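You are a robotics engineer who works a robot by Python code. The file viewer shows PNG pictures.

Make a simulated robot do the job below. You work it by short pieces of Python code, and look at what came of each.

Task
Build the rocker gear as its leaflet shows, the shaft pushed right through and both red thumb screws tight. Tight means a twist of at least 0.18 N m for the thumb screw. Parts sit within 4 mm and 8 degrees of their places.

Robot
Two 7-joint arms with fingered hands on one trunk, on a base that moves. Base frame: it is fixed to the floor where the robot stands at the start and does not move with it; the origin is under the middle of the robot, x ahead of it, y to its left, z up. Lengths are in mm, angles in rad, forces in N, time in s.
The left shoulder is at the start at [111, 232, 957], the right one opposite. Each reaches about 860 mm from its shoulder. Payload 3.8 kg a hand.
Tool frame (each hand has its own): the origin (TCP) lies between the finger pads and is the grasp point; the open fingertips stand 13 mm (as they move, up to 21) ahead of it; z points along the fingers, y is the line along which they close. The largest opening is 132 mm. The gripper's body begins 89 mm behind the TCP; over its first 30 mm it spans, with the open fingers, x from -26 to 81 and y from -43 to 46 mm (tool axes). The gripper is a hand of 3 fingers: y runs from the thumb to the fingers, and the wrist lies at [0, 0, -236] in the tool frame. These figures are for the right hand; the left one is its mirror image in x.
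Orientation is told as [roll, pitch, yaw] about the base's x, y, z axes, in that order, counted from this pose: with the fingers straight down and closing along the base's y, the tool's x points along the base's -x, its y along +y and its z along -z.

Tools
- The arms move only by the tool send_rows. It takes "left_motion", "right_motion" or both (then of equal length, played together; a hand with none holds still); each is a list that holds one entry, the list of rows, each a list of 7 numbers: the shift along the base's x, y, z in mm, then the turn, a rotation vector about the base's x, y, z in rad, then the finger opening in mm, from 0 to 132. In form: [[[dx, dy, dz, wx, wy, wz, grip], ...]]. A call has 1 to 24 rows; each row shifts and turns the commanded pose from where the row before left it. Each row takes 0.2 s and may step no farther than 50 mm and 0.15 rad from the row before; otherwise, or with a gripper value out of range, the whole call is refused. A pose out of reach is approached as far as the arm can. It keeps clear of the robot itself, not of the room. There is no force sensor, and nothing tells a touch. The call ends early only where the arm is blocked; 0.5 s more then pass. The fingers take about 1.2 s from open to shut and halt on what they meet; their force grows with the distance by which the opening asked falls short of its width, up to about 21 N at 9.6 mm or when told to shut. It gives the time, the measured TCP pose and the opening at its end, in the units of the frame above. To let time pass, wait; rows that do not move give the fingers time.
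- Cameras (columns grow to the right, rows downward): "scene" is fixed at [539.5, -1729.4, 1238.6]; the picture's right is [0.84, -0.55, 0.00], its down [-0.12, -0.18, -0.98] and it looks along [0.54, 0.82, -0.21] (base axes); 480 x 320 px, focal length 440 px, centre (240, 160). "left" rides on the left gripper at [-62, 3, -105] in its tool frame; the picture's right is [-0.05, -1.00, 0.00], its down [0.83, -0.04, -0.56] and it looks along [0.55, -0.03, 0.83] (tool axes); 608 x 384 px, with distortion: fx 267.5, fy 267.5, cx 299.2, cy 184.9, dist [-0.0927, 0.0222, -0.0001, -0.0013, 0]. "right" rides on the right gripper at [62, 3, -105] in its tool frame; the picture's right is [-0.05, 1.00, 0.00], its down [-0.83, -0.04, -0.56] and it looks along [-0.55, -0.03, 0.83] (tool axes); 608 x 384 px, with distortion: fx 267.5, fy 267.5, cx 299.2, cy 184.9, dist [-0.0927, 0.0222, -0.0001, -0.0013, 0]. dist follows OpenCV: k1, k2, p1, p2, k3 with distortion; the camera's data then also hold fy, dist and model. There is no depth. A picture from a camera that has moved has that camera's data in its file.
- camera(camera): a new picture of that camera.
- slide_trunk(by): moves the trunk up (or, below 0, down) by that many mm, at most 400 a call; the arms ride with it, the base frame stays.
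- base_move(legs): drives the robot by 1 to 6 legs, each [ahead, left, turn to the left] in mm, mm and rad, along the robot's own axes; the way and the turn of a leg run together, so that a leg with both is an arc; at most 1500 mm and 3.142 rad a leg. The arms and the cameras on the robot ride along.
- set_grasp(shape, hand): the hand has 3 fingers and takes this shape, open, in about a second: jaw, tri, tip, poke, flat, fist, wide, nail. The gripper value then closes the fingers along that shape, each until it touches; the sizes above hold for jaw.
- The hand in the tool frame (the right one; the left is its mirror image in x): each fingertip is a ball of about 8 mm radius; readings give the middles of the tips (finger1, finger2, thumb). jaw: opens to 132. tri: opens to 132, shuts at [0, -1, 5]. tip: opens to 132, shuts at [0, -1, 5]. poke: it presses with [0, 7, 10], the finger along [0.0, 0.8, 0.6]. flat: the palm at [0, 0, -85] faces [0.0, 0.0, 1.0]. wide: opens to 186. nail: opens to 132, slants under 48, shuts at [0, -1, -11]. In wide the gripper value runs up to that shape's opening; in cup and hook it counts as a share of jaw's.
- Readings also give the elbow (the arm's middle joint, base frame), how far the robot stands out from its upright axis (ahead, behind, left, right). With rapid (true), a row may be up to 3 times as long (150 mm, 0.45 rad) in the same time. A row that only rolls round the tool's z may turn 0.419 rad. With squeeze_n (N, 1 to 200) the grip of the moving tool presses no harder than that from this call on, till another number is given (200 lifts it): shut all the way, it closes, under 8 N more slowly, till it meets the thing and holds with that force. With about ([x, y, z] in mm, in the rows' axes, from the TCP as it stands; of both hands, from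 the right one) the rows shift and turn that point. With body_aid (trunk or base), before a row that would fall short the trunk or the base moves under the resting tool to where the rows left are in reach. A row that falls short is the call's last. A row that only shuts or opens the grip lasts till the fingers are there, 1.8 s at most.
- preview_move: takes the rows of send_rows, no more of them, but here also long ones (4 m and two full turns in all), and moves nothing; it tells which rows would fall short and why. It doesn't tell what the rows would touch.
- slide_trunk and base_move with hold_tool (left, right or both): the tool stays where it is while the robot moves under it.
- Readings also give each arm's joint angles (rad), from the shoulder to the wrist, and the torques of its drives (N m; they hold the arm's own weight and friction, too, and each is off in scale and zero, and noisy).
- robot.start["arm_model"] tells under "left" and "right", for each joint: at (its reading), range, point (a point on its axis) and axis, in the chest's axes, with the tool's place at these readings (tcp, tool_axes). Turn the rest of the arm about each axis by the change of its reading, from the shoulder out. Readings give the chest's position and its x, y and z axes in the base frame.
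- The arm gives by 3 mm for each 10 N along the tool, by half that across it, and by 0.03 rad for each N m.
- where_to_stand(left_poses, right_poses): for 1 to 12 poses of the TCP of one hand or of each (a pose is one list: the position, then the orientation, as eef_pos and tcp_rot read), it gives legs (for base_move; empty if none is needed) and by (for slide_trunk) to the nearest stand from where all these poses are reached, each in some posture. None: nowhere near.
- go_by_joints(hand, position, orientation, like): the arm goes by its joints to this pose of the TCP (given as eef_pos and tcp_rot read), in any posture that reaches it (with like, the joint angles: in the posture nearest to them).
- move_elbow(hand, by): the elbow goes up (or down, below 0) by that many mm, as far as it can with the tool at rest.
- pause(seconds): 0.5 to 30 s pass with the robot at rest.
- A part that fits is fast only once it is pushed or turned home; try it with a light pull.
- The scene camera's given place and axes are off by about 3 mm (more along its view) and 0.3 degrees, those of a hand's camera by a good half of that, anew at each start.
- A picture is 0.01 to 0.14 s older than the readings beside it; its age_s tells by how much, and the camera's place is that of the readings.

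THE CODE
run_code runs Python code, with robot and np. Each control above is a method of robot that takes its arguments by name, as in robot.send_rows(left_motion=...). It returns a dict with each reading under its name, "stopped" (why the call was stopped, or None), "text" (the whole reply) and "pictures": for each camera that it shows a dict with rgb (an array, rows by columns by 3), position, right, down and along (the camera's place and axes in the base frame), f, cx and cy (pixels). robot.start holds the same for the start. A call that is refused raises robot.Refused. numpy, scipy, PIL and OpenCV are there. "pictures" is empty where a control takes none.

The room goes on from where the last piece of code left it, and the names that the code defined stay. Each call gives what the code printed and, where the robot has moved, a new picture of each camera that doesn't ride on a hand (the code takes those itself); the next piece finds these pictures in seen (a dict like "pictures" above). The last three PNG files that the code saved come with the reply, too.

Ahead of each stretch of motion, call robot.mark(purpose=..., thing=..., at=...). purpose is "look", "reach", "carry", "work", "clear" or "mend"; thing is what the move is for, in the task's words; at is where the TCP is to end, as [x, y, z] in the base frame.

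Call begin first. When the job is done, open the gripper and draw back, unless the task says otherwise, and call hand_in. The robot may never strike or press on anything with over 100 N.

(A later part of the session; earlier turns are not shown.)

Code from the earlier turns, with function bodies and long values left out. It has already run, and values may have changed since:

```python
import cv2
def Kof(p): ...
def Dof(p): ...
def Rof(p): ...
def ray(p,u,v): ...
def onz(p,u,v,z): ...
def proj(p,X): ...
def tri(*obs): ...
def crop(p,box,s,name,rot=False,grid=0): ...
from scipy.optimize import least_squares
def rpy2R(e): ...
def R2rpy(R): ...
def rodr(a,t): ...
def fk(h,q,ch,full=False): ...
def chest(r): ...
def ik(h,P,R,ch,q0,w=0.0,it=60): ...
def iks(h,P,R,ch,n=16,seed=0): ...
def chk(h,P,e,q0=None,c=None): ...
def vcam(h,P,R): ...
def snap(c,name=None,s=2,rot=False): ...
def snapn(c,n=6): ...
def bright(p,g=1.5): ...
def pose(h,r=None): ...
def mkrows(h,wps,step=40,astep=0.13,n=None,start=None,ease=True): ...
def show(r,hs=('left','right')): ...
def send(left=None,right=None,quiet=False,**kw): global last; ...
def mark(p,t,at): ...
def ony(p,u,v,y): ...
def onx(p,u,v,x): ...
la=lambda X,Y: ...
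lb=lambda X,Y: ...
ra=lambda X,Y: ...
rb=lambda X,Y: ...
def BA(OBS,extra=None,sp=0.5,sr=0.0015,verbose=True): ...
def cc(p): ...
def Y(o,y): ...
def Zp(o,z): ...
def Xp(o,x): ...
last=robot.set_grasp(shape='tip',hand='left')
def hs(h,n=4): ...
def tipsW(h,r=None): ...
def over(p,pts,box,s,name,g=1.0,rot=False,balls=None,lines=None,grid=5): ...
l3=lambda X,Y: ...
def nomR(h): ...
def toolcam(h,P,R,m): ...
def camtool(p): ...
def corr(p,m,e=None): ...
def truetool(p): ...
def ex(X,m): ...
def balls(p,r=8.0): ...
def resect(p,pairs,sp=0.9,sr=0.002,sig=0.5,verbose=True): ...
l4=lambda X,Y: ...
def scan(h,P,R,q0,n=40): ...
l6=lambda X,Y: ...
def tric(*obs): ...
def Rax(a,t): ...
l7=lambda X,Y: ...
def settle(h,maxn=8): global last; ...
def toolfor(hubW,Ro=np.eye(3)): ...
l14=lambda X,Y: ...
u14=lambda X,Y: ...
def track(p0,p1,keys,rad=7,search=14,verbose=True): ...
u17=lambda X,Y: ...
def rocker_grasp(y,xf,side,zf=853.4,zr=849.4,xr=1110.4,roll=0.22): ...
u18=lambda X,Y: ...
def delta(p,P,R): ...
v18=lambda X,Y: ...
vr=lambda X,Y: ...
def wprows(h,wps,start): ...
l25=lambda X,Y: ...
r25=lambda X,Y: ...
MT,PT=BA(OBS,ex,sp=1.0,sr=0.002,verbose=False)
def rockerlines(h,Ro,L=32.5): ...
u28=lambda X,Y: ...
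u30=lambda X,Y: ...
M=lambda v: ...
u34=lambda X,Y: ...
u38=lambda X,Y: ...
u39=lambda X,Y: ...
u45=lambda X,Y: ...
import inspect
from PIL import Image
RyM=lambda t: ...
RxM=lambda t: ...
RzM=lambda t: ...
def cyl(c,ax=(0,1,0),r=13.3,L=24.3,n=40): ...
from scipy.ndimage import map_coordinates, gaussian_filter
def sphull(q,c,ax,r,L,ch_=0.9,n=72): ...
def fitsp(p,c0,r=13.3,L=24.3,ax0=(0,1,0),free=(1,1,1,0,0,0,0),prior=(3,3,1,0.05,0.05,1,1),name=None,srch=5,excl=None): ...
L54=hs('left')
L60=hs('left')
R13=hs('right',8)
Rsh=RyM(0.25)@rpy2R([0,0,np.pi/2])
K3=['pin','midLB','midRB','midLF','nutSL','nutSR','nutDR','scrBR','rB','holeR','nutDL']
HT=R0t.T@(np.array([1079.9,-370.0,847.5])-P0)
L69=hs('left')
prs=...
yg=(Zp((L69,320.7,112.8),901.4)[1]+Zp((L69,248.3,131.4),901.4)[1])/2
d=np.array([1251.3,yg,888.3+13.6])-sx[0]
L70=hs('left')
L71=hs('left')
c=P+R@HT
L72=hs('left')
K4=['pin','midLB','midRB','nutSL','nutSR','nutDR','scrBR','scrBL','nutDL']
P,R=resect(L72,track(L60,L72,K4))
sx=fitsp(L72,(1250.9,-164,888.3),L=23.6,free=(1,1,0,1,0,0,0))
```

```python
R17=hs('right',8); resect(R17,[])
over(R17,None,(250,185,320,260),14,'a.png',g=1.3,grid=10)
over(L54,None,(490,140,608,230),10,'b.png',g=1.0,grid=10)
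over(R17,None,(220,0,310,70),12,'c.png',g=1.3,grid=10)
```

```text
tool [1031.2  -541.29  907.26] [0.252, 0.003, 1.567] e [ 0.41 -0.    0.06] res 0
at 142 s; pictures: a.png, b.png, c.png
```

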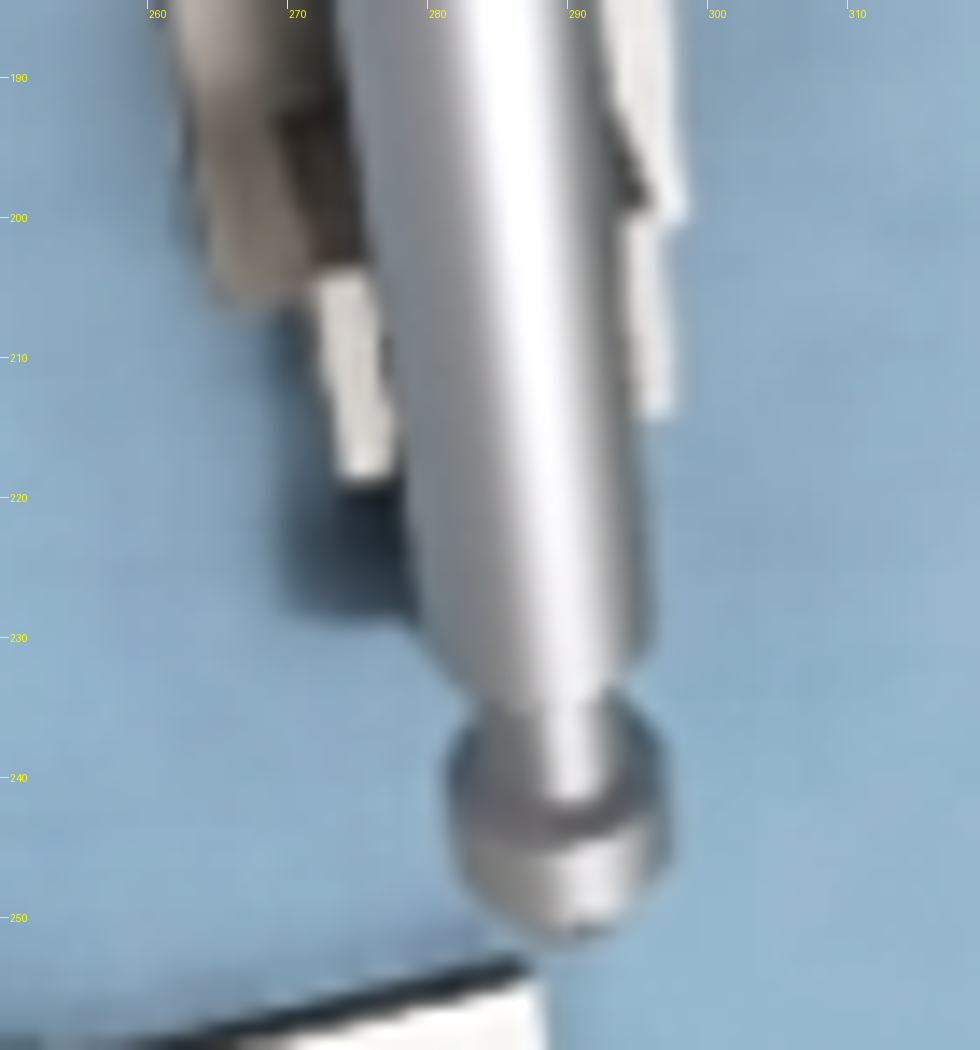

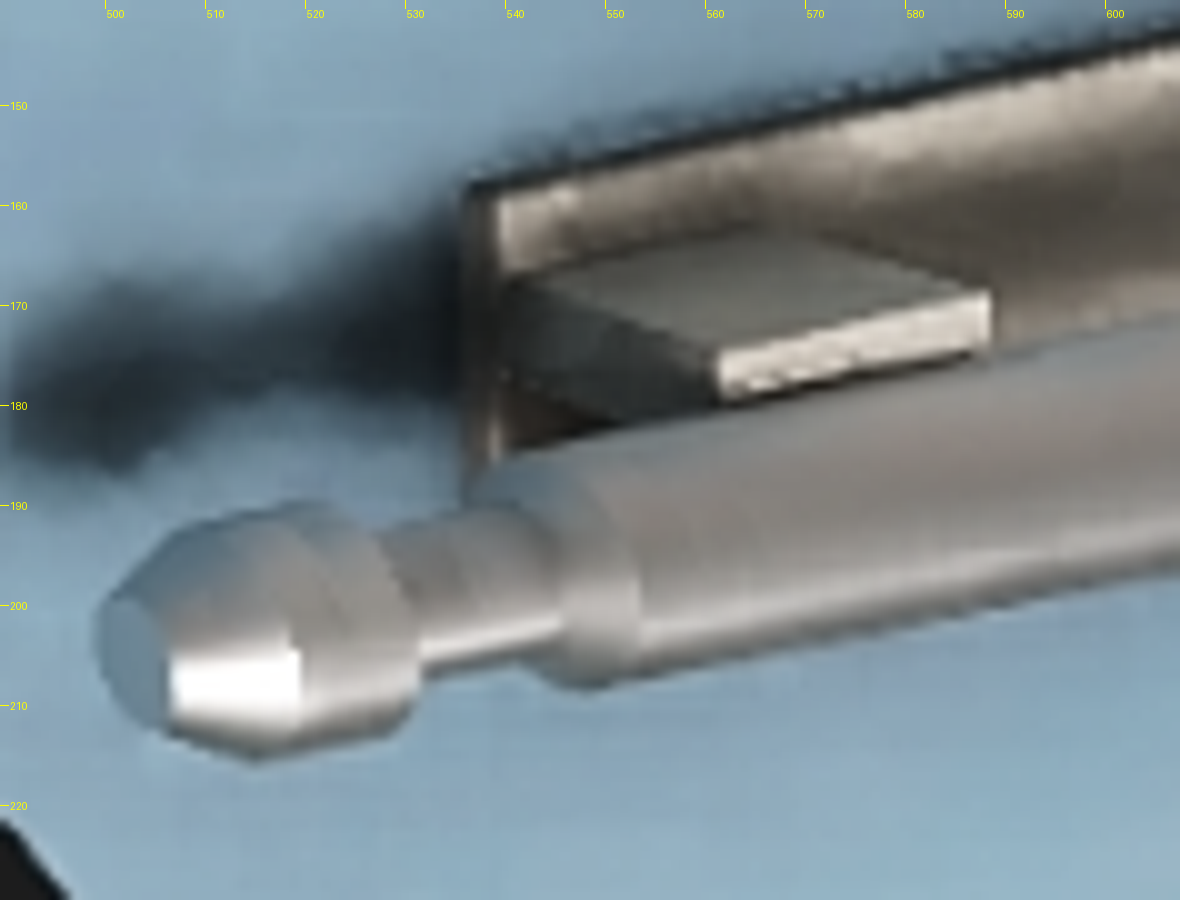

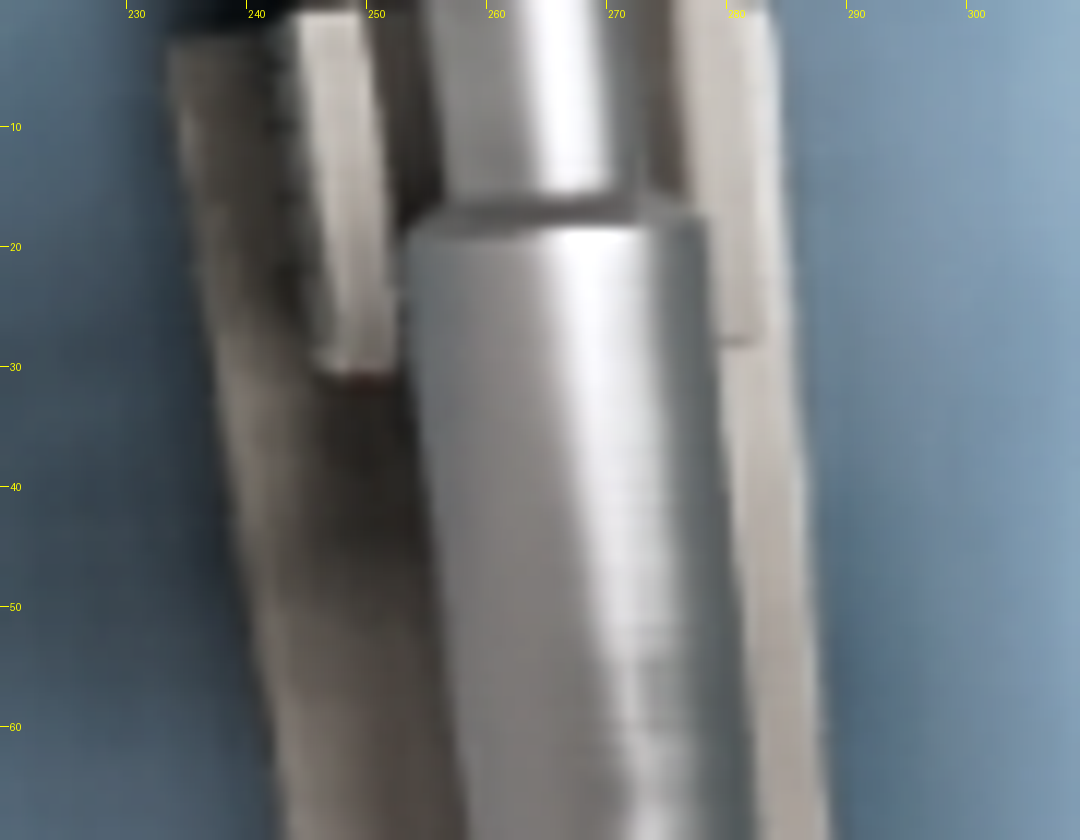

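```python
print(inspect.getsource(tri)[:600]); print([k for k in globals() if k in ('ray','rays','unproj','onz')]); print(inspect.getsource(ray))
def fitshaft(PTS,SIL,fixed=None,x0=(1031,846,6.5)):
    ps=[]
    for o in [o for v in PTS.values() for o in v]+SIL:
        if not any(o[0] is p for p in ps): ps.append(o[0])
    keys=list(PTS); X0=np.array([tric(*PTS[k])[0] for k in keys]); E0=np.array([p.get('e0',p['e']) for p in ps])
    for p,e in zip(ps,E0): p['e0']=e.copy()
    ix=lambda p:[i for i,q in enumerate(ps) if q is p][0]
    def f(x):
        sx,sz,r,ax_,az_=x[:5]; E=x[5:5+6*len(ps)].reshape(-1,6); X=x[5+6*len(ps):].reshape(-1,3); Q=[corr(p,MT[p['hand']],e0+e) for p,e0,e in zip(ps,E0,E)]; res=[]
        for k,Xk in zip(keys,X):
            for o in PTS[k]: res+=list((proj(Q[ix(o[0])],Xk)[0]-o[1:])/0.5)
        a=np.array([ax_,1,az_]); c=np.array([sx,-540,sz])
        for o in SIL:
            q=Q[ix(o[0])]; d=ray(q,o[1],o[2]); d=d[1] if isinstance(d,tuple) else d; n=np.cross(d,a); n/=np.linalg.norm(n); res.append((abs((q['position']-c)@n)-r)/0.25)
        res+=list((E[:,:3]/0.002).ravel())+list((E[:,3:]/0.8).ravel())+[ax_/0.004,az_/0.002]
        return np.array(res)
    s=least_squares(f,np.r_[x0,0,0,np.zeros(6*len(ps)),X0.ravel()],loss='soft_l1',f_scale=2,x_scale='jac')
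    E=s.x[5:5+6*len(ps)].reshape(-1,6)
    for p,e0,e in zip(ps,E0,E): p['e']=e0+e
    C=np.linalg.inv(s.jac.T@s.jac)
    print('axis x,z,r,ax,az',s.x[:5].round(3).tolist(),'cost',s.cost); print(np.c_[E[:,:3]*1000,E[:,3:]])
    for i,p in enumerate(ps): g=np.zeros(len(s.x)); g[1]=1; g[5+6*i+5]=-1; print('  sd z rel',np.sqrt(g@C@g).round(2),end='')
    print({k:x.round(1).tolist() for k,x in zip(keys,s.x[5+6*len(ps):].reshape(-1,3))}); return s.x[:5]
PTS={'A':[(R17,274.3,219.3),(L54,561.2,174.5),(R13,536.6,75.3)],'B':[(R17,272.5,204.5),(L54,588.6,168.7),(R13,551.1,56)],'C':[(R17,265.4,206.8),(L54,539.3,160),(R13,517.9,61.1)]}
SIL=[(R17,*a) for a in [(253.7,21),(258.5,65),(274,187),(279.2,228),(278.5,20),(282.7,65),(293.2,193),(296.3,228)]]+[(L54,*a) for a in [(545,184.2),(600,172.1),(552,208),(600,198.3)]]+[(R13,*a) for a in [(540,77.9),(597,2.9),(550.7,96),(607.1,33.1)]]
sh=fitshaft(PTS,SIL); print(truetool(R17)[0])
print('groove2 shoulder',Zp((R17,266,18),sh[1]),'groove1 shoulder',Zp((R17,287.7,229.5),sh[1]),'tip',Zp((L54,503.3,205.5),sh[1]),'cone',Zp((L54,513.5,203),sh[1]),'head rear',Zp((L54,524.5,201.5),sh[1]))
```

```text
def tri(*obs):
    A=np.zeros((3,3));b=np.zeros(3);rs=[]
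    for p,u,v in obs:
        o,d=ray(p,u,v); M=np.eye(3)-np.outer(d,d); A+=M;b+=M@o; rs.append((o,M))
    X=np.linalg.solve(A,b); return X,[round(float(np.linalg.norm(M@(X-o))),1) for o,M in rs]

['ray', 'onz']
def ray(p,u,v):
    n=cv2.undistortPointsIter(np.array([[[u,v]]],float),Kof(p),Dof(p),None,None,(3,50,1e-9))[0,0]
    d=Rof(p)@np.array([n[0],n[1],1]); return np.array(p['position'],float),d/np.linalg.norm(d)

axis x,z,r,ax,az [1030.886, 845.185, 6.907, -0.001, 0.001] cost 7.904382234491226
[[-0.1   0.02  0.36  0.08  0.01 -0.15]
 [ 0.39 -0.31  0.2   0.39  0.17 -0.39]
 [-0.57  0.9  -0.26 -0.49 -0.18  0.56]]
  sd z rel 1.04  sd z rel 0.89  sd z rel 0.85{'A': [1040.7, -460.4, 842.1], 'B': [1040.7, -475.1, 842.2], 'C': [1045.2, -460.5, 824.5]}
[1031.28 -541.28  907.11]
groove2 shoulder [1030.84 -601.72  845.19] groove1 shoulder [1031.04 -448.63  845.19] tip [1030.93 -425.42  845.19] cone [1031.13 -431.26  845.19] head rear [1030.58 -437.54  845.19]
at 142 s; pictures: none, as the robot has not moved
```

```python
Pq=np.array([1031.7,-543,849.2]); P,R=truetool(R17)
mark('reach','shaft',Pq.round().tolist())
send(right=mkrows('right',[(Pq+[0,0,22],Rsh,40,22),(Pq+[0,0,5],Rsh,32,12)],start=(P,R)))
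R18=hs('right',8); resect(R18,[])
PS={'A':np.array([1040.7,-460.4,842.1]),'B':np.array([1040.7,-475.1,842.2]),'C':np.array([1045.2,-460.5,824.5])}
shl=lambda x,z,r=6.9:[np.array([[x+r*np.cos(t),y,z+r*np.sin(t)] for t in np.linspace(0,2*np.pi,30)]) for y in (-431.3,-437.5,-448.6,-500,-543,-601.7)]
over(R18,list(PS.values()),(255,205,335,290),12,'a.png',g=1.3,grid=10,lines=shl(1030.9,845.2))
over(R18,list(PS.values()),(200,0,400,220),5,'b.png',g=1.3,grid=10,balls=balls(R18),lines=shl(1030.9,845.2))
```

```text
t 143.6 stopped None
  right [1031.5, -540.2, 853.7] [0.251, 0.003, 1.577] w 31.4 q [1.211, 1.524, -0.663, 2.243, 1.813, -1.721, -2.075] 
     tips [[12.4, 23.1, 5.2], [-11.5, 22.4, 4.9], [0.0, -23.2, 3.4]] tq [7.73, 12.34, 8.55, -0.25, 0.17, -0.11, -0.03]
tool [1030.48 -540.47  854.15] [0.25, 0.003, 1.578] e [ 0.42  0.11 -0.19] res 0
at 144 s; pictures: scene, a.png, b.png
```

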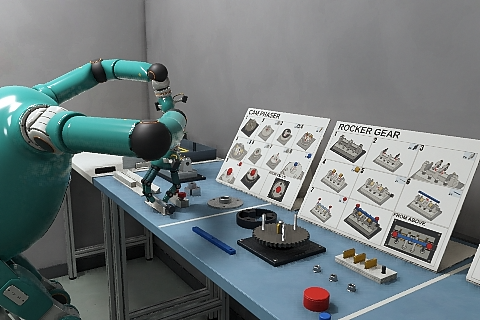

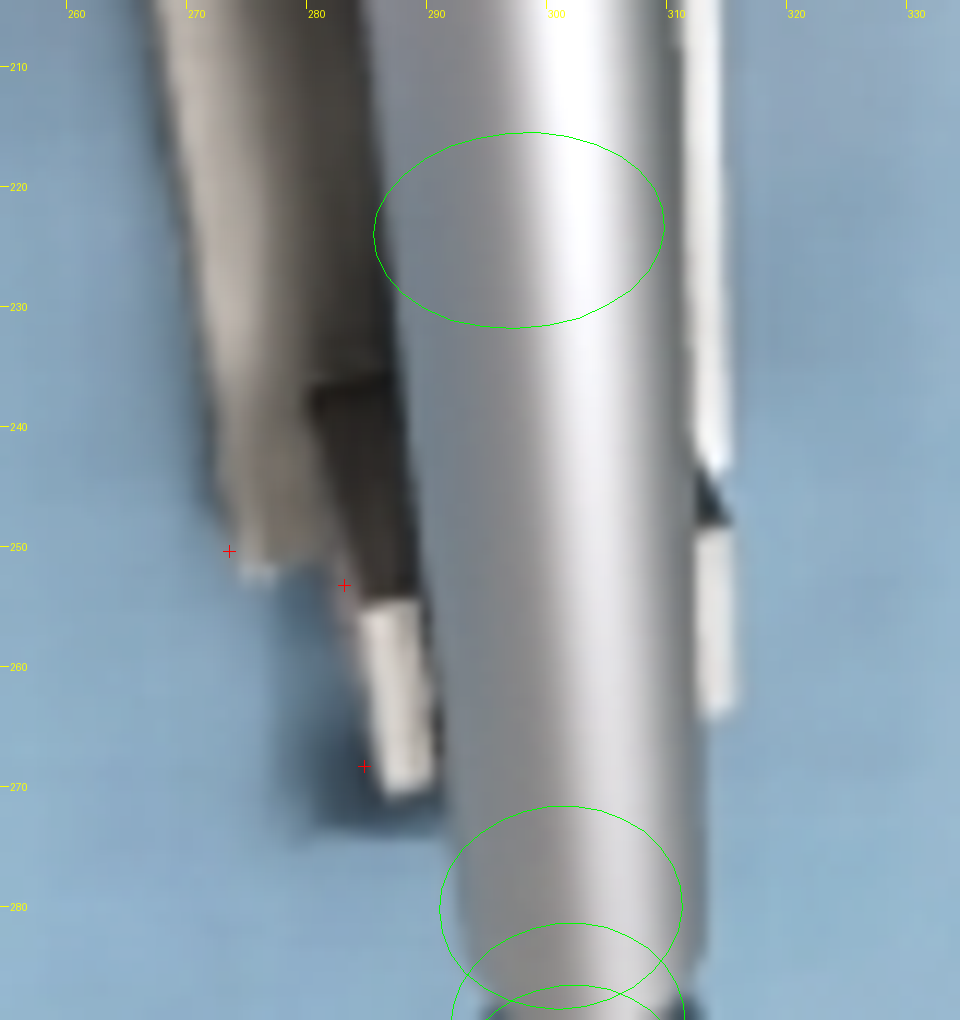

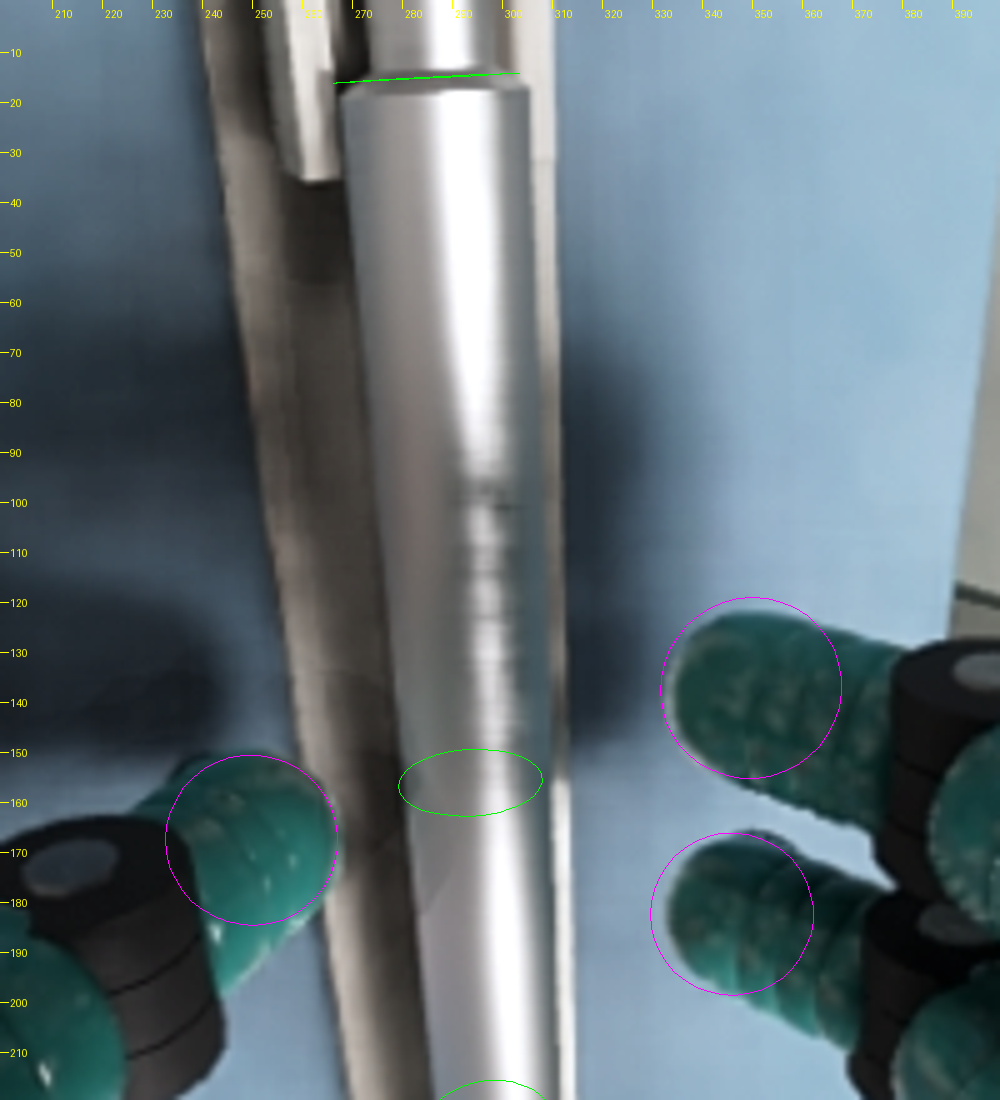

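```python
def refine_edge(p,u,v,w=2.0):
    im=gaussian_filter(p['rgb'].astype(float),(1.5,0.0,0)); d=np.arange(-w,w+.01,0.1)
    V=np.stack([map_coordinates(im[...,k],[np.full(len(d),v-.5),u+d-.5],order=3) for k in range(3)],1); V=(V/255)**2.2
    g=np.linalg.norm(np.gradient(V,axis=0),axis=1); k=g.argmax(); return u+d[k],v
S18=[(268.8,22),(272.5,60),(279.4,140),(287.5,230),(293.2,280),(306,22),(307.2,60),(310,160),(312.5,230),(314,280)]
print([np.round(refine_edge(R18,*a)[0],1).item() for a in S18])
S17=[(253.7,21),(258.5,65),(274,187),(279.2,228),(278.5,20),(282.7,65),(293.2,193),(296.3,228)]
print([np.round(refine_edge(R17,*a)[0],1).item() for a in S17])
PTS['A'].append((R18,287.2,271.4)); PTS['B'].append((R18,285.0,255.7)); PTS['C'].append((R18,275.0,253.6)); PTS['G']=[(R17,266,18.2),(R18,287.2,17.9)]
PTS['D']=[(R17,220+392/12,373/12),(R18,200+340/5,180/5)]
SIL2=SIL+[(R18,*a) for a in S18]
sh=fitshaft(PTS,SIL2); P,R=truetool(R18); print(P,P+R@[0,-0.3,4.5]-[sh[0],-543,sh[1]])
```

```text
[266.8, 272.1, 279.3, 288.2, 292.9, 306.3, 307.5, 310.8, 312.5, 314.1]
[252.0, 258.9, 274.3, 280.1, 279.2, 283.1, 294.4, 296.9]
axis x,z,r,ax,az [1030.801, 845.585, 6.901, -0.002, 0.001] cost 13.072209899693085
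[[ 0.35 -0.05  0.85 -0.01  0.24  0.22]
 [ 0.2  -0.25  0.1   0.18  0.1  -0.17]
 [-0.27  1.23 -0.4  -0.62  0.03  0.92]
 [-1.    0.18 -1.06  0.43 -0.39 -0.98]]
  sd z rel 0.96  sd z rel 0.81  sd z rel 0.83  sd z rel 0.78{'A': [1040.5, -460.2, 842.7], 'B': [1040.6, -475.0, 842.6], 'C': [1045.3, -460.3, 825.3], 'G': [1030.6, -601.3, 844.2], 'D': [1039.0, -595.8, 848.7]}
[1030.91 -540.86  853.17] [-0.72  2.12  3.15]
at 144 s; pictures: none, as the robot has not moved
```

```python
mark('reach','shaft',[1031.5,-543,849.5])
send(right=[[0.6,-1.8,-3.6,0,0,-0.005,24]],quiet=True)
R19=hs('right',6); resect(R19,[])
for k,v in {'A':[1040.5,-460.2,842.7],'B':[1040.6,-475.0,842.6],'C':[1045.3,-460.3,825.3],'G':[1030.6,-601.3,844.2],'D':[1039.0,-595.8,848.7]}.items(): PT['s'+k]=np.array(v)
SK=['sA','sB','sC','sD']
P,R=resect(R19,track(R18,R19,SK)); rel=P+R@[0,-0.3,4.5]-[sh[0],-543,sh[1]]; print('rel',rel)
if -1.6<rel[2]<0.5 and abs(rel[0])<2:
    send(right=[[0,0,0,0,0,0,0]],squeeze_n=200); settle('right')
R20=hs('right',6); resect(R20,[]); P,R=resect(R20,track(R19,R20,SK)); print([(b[0]-[sh[0],-543,sh[1]]).round(1) for b in balls(R20)])
over(R20,[PT[k] for k in SK],(200,0,400,320),3.6,'b.png',g=1.3,grid=10,balls=balls(R20),lines=shl(sh[0],sh[1]))
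```

```text
tool [1031.17 -542.33  850.58] [0.252, 0.002, 1.57] e [ 0.22  0.18 -0.74] res 0
tracked [('sA', [1.6, 1.2]), ('sB', [1.8, 1.1]), ('sC', [1.8, 0.4]), ('sD', [2.1, 1.2])]
tool [1031.93 -542.73  849.95] [0.251, 0.003, 1.568] e [ 0.98 -0.23 -1.36] res 0.4449233080716226
rel [ 0.3   0.26 -0.07]
t 145.6 stopped None
  right [1031.7, -541.5, 848.0] [0.251, 0.001, 1.566] w 11.2 q [1.199, 1.527, -0.667, 2.239, 1.805, -1.71, -2.079] 
     tips [[12.6, 11.9, 5.2], [-12.0, 11.7, 4.9], [0.7, -12.9, 2.6]] tq [8.37, 11.49, 8.76, -0.09, 0.17, -0.19, -0.02]
    146.2 11.2 [[12.6, 11.9, 5.2], [-12.0, 11.7, 4.9], [0.7, -12.9, 2.6]]
tool [1031.   -542.15  849.99] [0.252, 0.002, 1.57] e [ 0.29  0.27 -0.82] res 0
tracked [('sA', [1.6, 1.2]), ('sB', [1.4, 0.9]), ('sC', [1.4, 1.2]), ('sD', [1.6, 1.3])]
tool [1031.58 -542.57  849.33] [0.252, 0.003, 1.569] e [ 0.87 -0.15 -1.49] res 0.2931764473034377
[array([-12.1, -12.1,   1.7]), array([-11.7,  12.5,   1.9]), array([12.6, -0.3, -2. ])]
at 146 s; pictures: scene, b.png
```

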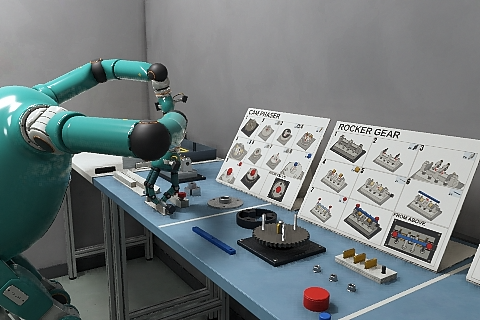

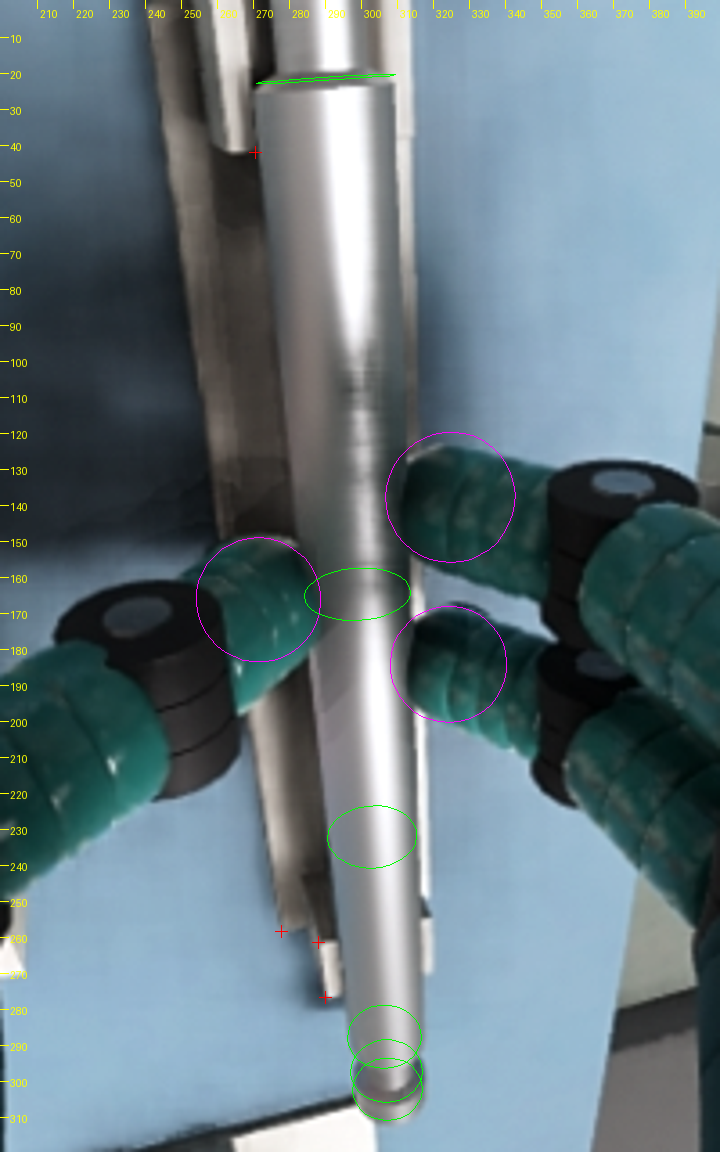

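```python
P0,R0t=truetool(R20)
HT=R0t.T@(np.array([sh[0]-0.2,-425.2,sh[1]])-P0); RT=R0t.T.copy(); print('tip in tool',HT)
mark('carry','shaft',[1251,-425,893])
send(right=[[0,0,3,0,0,0,0],[0,0,6,0,0,0,0],[0,0,8,0,0,0,0]])
R21=hs('right',6); resect(R21,[]); P,R=truetool(R21)
def shaftlines(tip,Ro=np.eye(3),r=6.9):
    out=[]
    for dy,rr in ((0,3.6),(-5.9,r),(-12.1,r),(-23.2,r),(-75,r),(-176.3,r),(-195.5,12),(-216,12)):
        t=np.linspace(0,2*np.pi,30); out.append(tip+(Ro@np.c_[rr*np.cos(t),np.full(30,dy),rr*np.sin(t)].T).T)
    return out
over(R21,None,(200,0,400,320),3.6,'b.png',g=1.3,grid=10,balls=balls(R21),lines=shaftlines(P+R@HT,R@RT)[:6])
a=np.hstack([R20['rgb'][255:325,275:335],R21['rgb'][255:325,275:335]]); Image.fromarray(a).resize((1200,700),Image.BICUBIC).save('a.png')
```

```text
tip in tool [-117.38    0.36    3.59]
t 147.2 stopped None
  right [1032.0, -543.2, 867.5] [0.251, 0.001, 1.566] w 11.2 q [1.23, 1.541, -0.641, 2.238, 1.852, -1.742, -2.072] 
     tips [[12.6, 11.9, 5.2], [-12.0, 11.7, 4.9], [0.7, -12.9, 2.6]] tq [8.34, 12.7, 8.99, -0.45, 0.41, -0.32, -0.04]
tool [1031.3  -543.    868.37] [0.249, 0.001, 1.566] e [ 0.29 -0.08 -0.36] res 0
at 147 s; pictures: scene, b.png, a.png
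```

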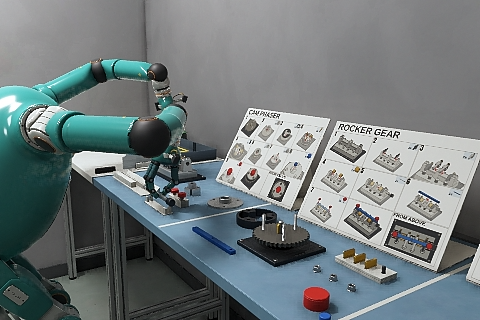

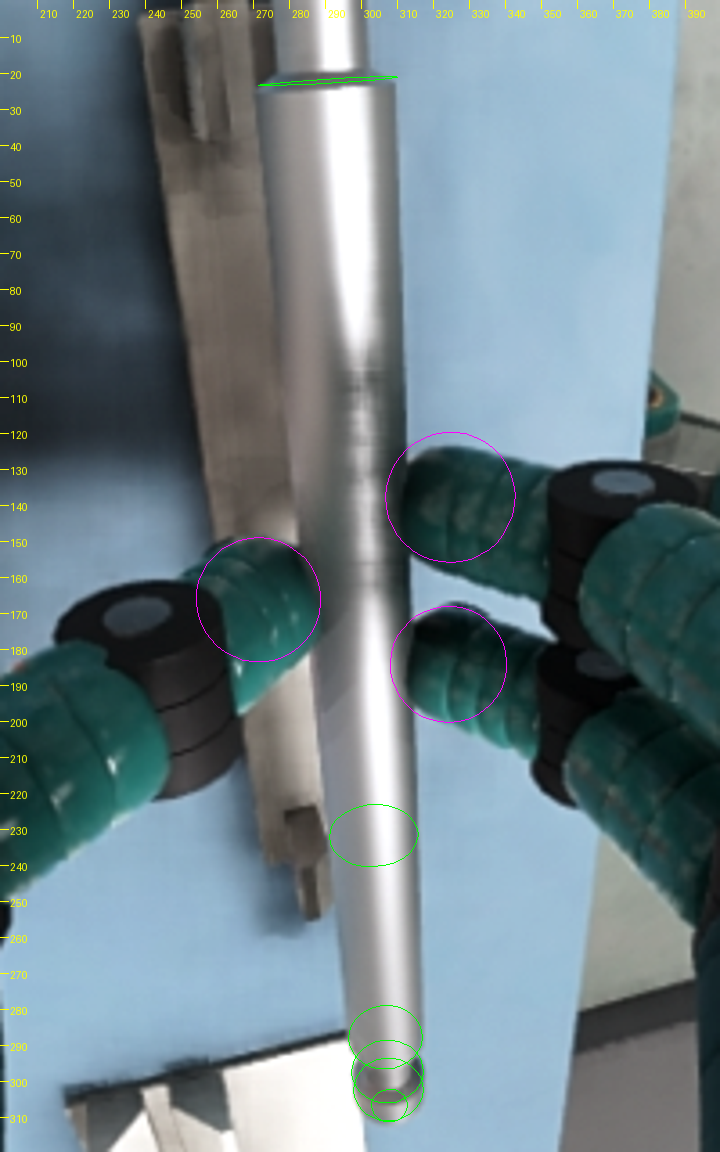

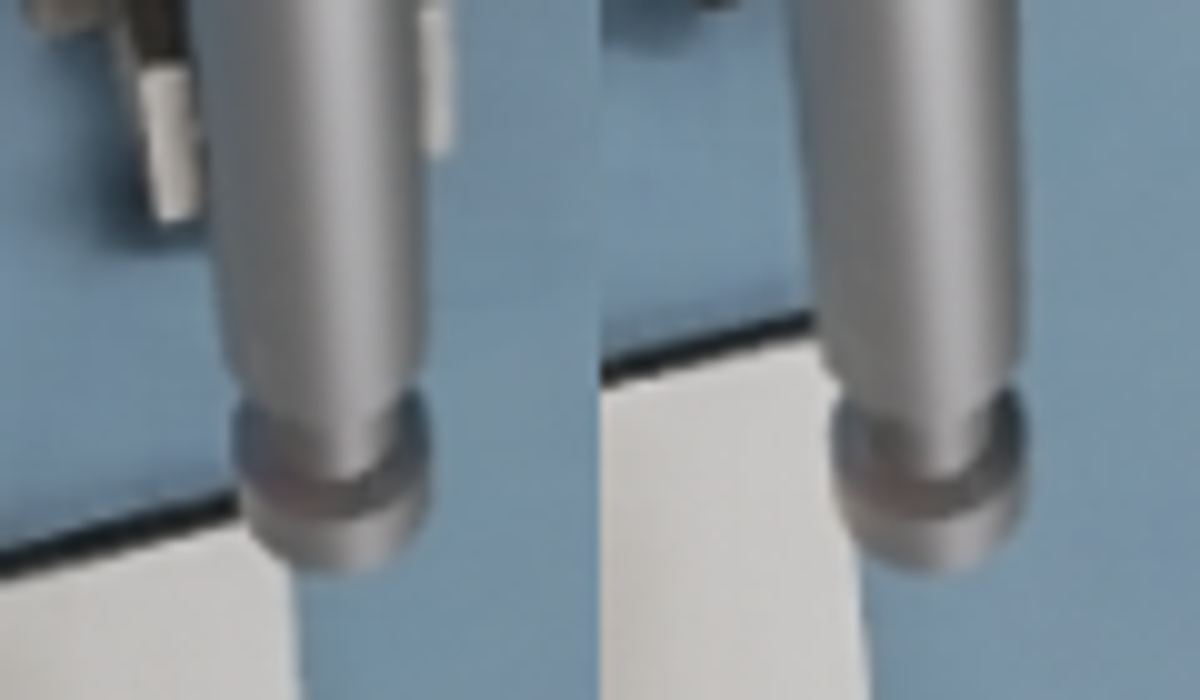

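```python
Ro=RyM(-0.25)
Pg,Rg=toolfor([1251,-306.5,888.3],Ro); print(Pg,R2rpy(Rg))
rows=mkrows('right',[((1050,-535,897),None,0,25),((1170,-480,905),Rg,0),((1238,-445,897),Rg,0,25),(Pg,Rg,0,12)],start=(P,R),step=35)
pv=robot.preview_move(right_motion=[rows]); print(pv['text'][:200])
assert 'every row' in pv['text']
mark('carry','shaft',Pg.round().tolist())
send(right=rows)
R22=hs('right',8); resect(R22,[]); P,R=truetool(R22); tip=P+R@HT; print('tip',tip,'axis',R@RT@[0,1,0])
bore=[np.array([[1251+7.5*np.cos(t),-297.3,888.3+7.5*np.sin(t)] for t in np.linspace(0,2*np.pi,30)])]
over(R22,[PT[k] for k in ['rB','rF','scrFR','scrBR','boreR','nutDR','pin','holeR','plBR','plFR']],(210,240,410,384),6,'a.png',g=1.3,grid=10,lines=shaftlines(tip,R@RT)[:4]+bore)
L73=hs('left',8); L73['e']=L72['e']; resect(L73,track(L72,L73,K4))
over(L73,[PT[k] for k in ['rB','rF','boreR']],(400,30,608,160),5.5,'b.png',grid=10,lines=shaftlines(tip,R@RT)[:5])
```

```text
[1251.02 -423.87  892.17] [0.   0.   1.57]
every row is in reach
right fingertips at the last pose, as now bent (base frame): [[1239.0, -435.0, 886.0], [1239.0, -411.0, 886.0], [1264.0, -423.0, 888.0]]
t 150.0 stopped None
  right [1251.1, -422.2, 890.3] [0.003, -0.001, 1.569] w 11.1 q [1.744, 0.974, -0.932, 1.555, 1.501, -1.803, -2.178] 
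     tips [[12.6, 11.9, 5.2], [-12.0, 11.7, 4.9], [0.7, -12.9, 2.6]] tq [16.8, 6.8, 10.08, 0.27, -0.13, 0.01, -0.05]
tool [1251.   -422.39  891.27] [0.005, -0.001, 1.571] e [ 0.04  0.08 -0.4 ] res 0
tip [1250.6  -305.01  887.83] axis [-0.  1.  0.]
tracked [('pin', [0.1, -0.1]), ('midLB', [0.2, -0.1]), ('midRB', [0.1, -0.1]), ('nutSL', [0.1, -0.1]), ('nutSR', [0.2, 0.0]), ('nutDR', [0.2, -0.0]), ('scrBR', [0.0, -0.0]), ('scrBL', [0.1, -0.1]), ('nutDL', [0.2, 0.0])]
tool [1251.7  -191.13  985.49] [0.118, -0.255, -0.337] e [1.55 1.14 0.26] res 0.17473659165818844
at 150 s; pictures: scene, a.png, b.png
```

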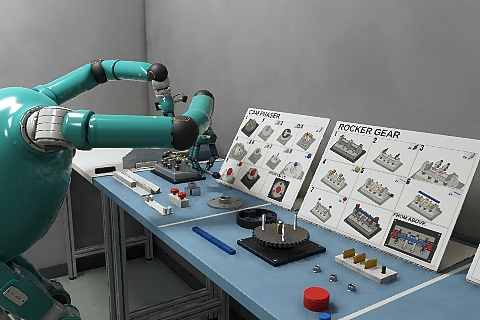

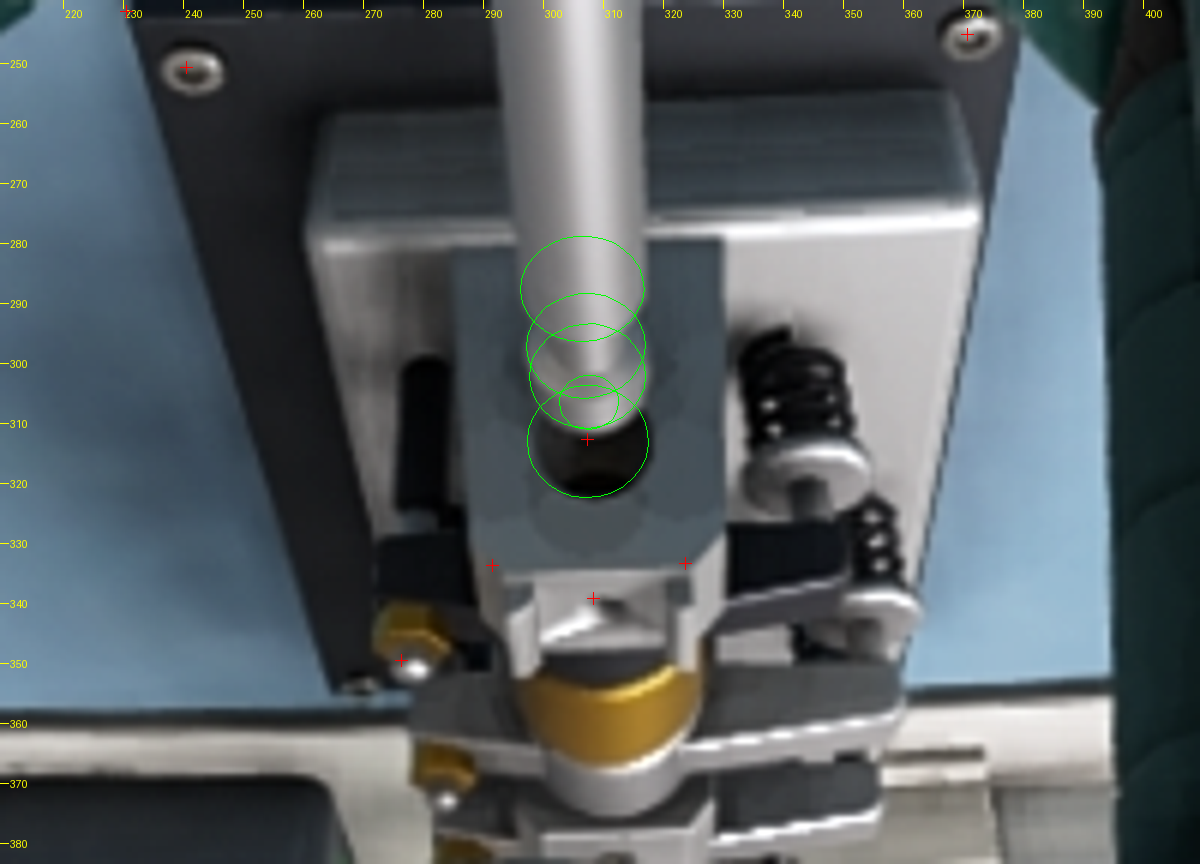

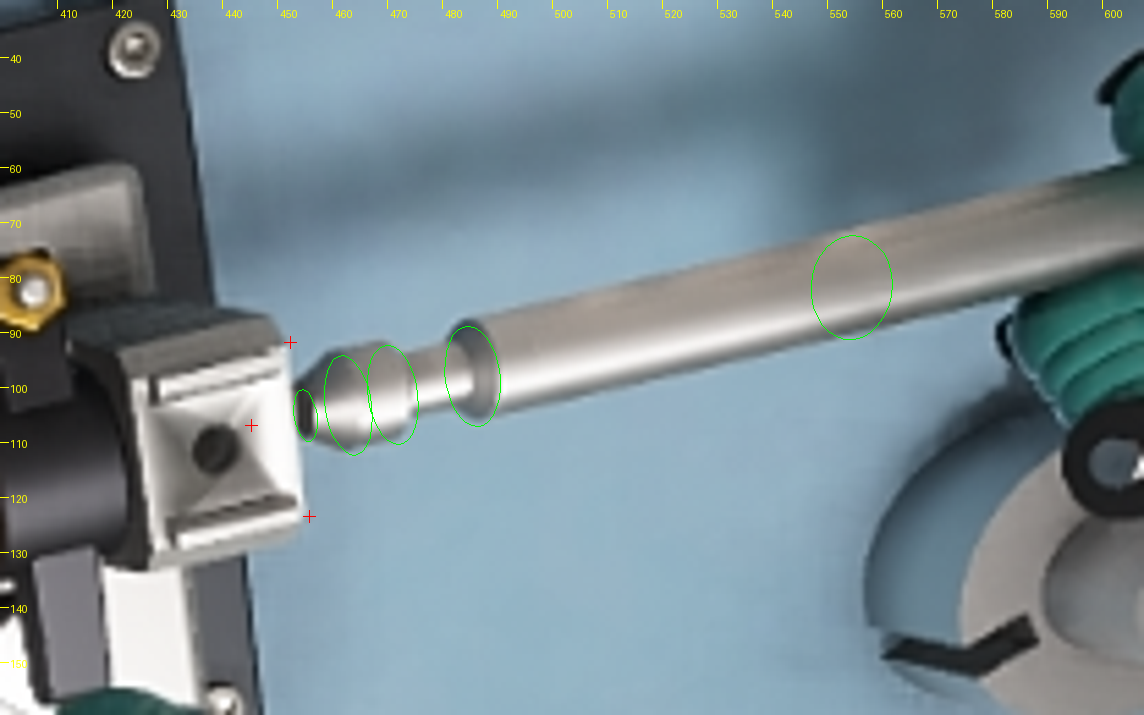

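```python
mark('work','shaft',[1251,-326,892])
def slip(p,ref):
    g0=cv2.cvtColor(ref['rgb'],cv2.COLOR_RGB2GRAY).astype(np.float32); g1=cv2.cvtColor(p['rgb'],cv2.COLOR_RGB2GRAY).astype(np.float32)
    m=cv2.matchTemplate(g1[0:120,270:312],g0[12:34,278:304],cv2.TM_CCOEFF_NORMED); j,i=np.unravel_index(m.argmax(),m.shape); return j-12,i-8,round(float(m.max()),2)
send(right=[[0,4,0.5,0,0,0,0],[0,6,0,0,0,0,0],[0,7,0,0,0,0,0],[0,8,0,0,0,0,0],[0,10,0,0,0,0,0],[0,10,0,0,0,0,0],[0,6,0,0,0,0,0]])
R23=hs('right',4); print('slip',slip(R23,R22)); resect(R23,[])
L74=hs('left',6); L74['e']=L73['e']; print(track(L73,L74,K4)[:0])
over(L74,[PT[k] for k in K4],(200,20,608,220),3,'b.png',grid=10)
crop(bright(R23,1.3),(150,0,460,384),3,'a.png')
```

```text
t 151.8 stopped None
  right [1250.0, -371.2, 893.1] [0.003, -0.001, 1.569] w 11.1 q [1.791, 0.857, -0.967, 1.51, 1.484, -1.803, -2.101] 
     tips [[12.6, 11.9, 5.2], [-12.0, 11.7, 4.9], [0.7, -12.9, 2.6]] tq [17.27, 6.37, 9.89, 0.5, -0.08, 0.04, -0.01]
slip (np.int64(0), np.int64(0), 0.99)
tool [1249.34 -372.05  892.53] [0.002, -0.0, 1.569] e [0.27 0.35 0.23] res 0
tracked [('pin', [-0.1, 0.0]), ('midLB', [-0.0, -0.0]), ('midRB', [-0.0, 0.0]), ('nutSL', [-0.1, 0.0]), ('nutSR', [-0.1, -0.1]), ('nutDR', [-0.0, -0.0]), ('scrBR', [-0.1, -0.0]), ('scrBL', [-0.1, 0.0]), ('nutDL', [-0.1, 0.0])]
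[]
at 152 s; pictures: scene, b.png, a.png
```

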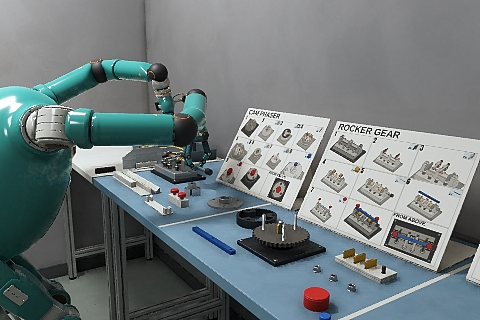

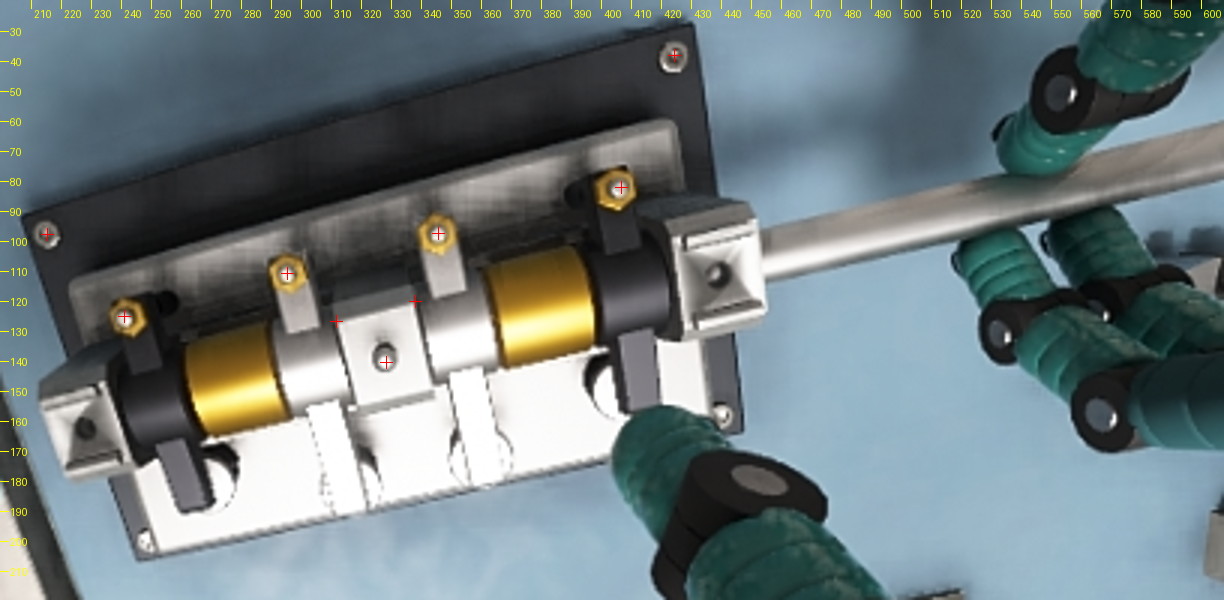

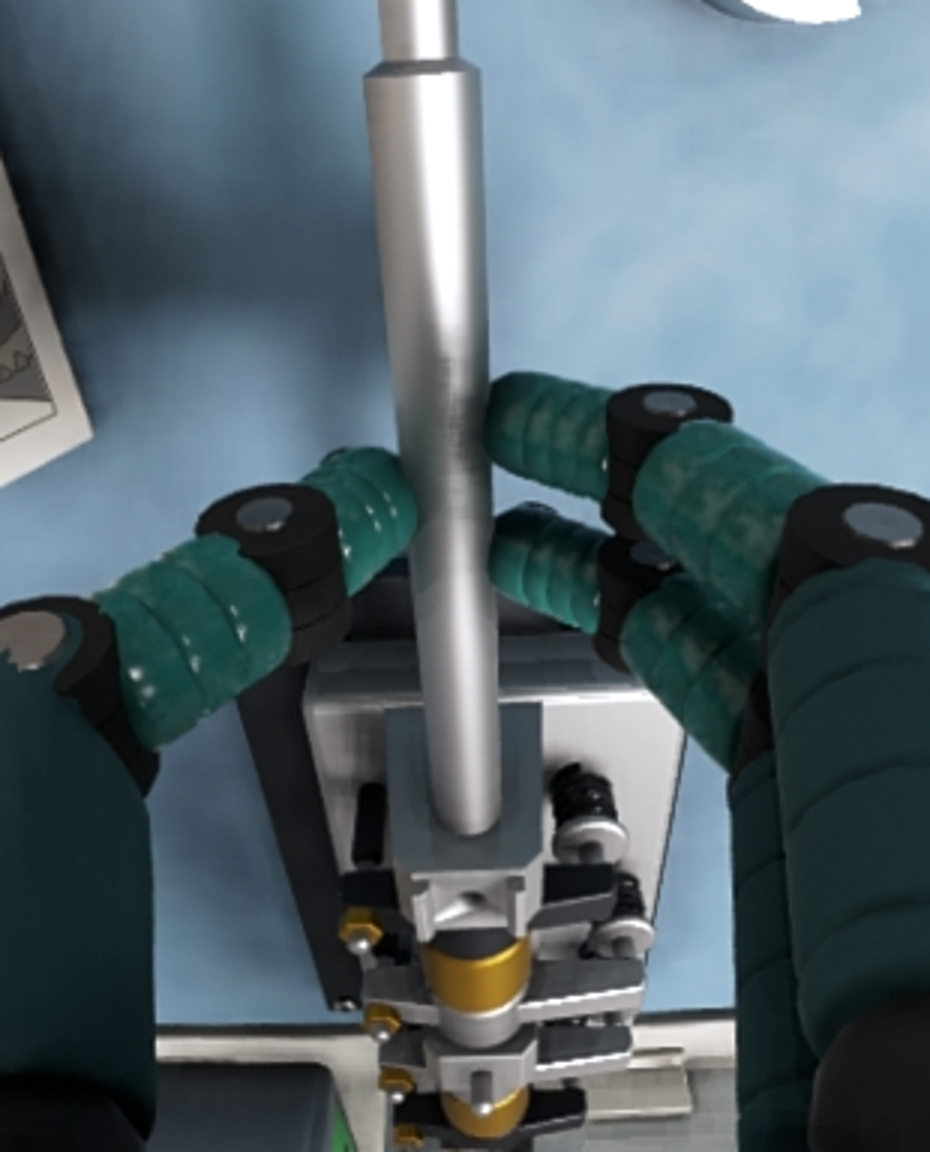

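```python
mark('work','shaft',[1251,-325,892])
send(right=[[0.5,8,-0.3,0,0,0,0],[0.3,11,-0.2,0,0,0,0],[0,11,0,0,0,0,0],[0,10,0,0,0,0,0],[0,7,0,0,0,0,0]])
R24=hs('right',4); sl=slip(R24,R22); print('slip',sl); resect(R24,[])
L75=hs('left',4); L75['e']=L73['e']; track(L73,L75,K4)
if abs(sl[0])<=2:
    mark('reach','shaft knob',[1259,-452,893])
    send(right=[[0,0,0,0,0,0,30],[0,-12,0.5,0,0,0,46],[0,-35,0.5,0,0,0,46],[0,-40,0,0,0,0,46],[0,-30,0,0,0,0,46],[2,-12,0,0,0,0,40]])
R25=hs('right',6); P,R=resect(R25,[])
L76=hs('left',6); L76['e']=L73['e']
over(L76,[PT[k] for k in K4],(200,20,608,220),3,'b.png',grid=10)
tip=np.array([1251,-207.5,888.3])
over(R25,[PT[k] for k in ['rB','rF','scrFR','scrBR','boreR','nutDR']],(180,100,430,384),4,'a.png',g=1.4,grid=10,balls=balls(R25),lines=shaftlines(tip)[5:])
```

```text
t 153.1 stopped None
  right [1251.2, -323.9, 890.6] [0.004, -0.001, 1.571] w 11.1 q [1.836, 0.737, -0.988, 1.429, 1.461, -1.805, -2.061] 
     tips [[12.6, 11.9, 5.2], [-12.0, 11.7, 4.9], [0.7, -12.9, 2.6]] tq [18.32, 6.63, 10.35, 0.46, -0.45, 0.34, 0.03]
slip (np.int64(0), np.int64(-1), 0.99)
tool [1250.8  -324.62  891.94] [0.004, -0.002, 1.571] e [ 0.16  0.3  -0.55] res 0
tracked [('pin', [-0.1, 0.0]), ('midLB', [-0.1, 0.0]), ('midRB', [-0.1, 0.1]), ('nutSL', [-0.1, 0.1]), ('nutSR', [-0.2, -0.1]), ('nutDR', [-0.1, 0.1]), ('scrBR', [-0.2, -0.0]), ('scrBL', [-0.1, 0.1]), ('nutDL', [-0.1, 0.0])]
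t 155.6 stopped None
  right [1255.8, -453.3, 892.6] [0.004, -0.005, 1.571] w 39.8 q [1.742, 1.052, -0.977, 1.548, 1.538, -1.758, -2.248] 
     tips [[11.8, 27.5, 3.9], [-11.8, 27.1, 4.9], [0.3, -29.0, 3.7]] tq [15.61, 7.56, 9.0, 0.27, -0.09, -0.15, 0.02]
tool [1254.7  -452.95  894.57] [0.002, -0.005, 1.571] e [ 0.45 -0.15 -0.82] res 0
at 156 s; pictures: scene, b.png, a.png
```

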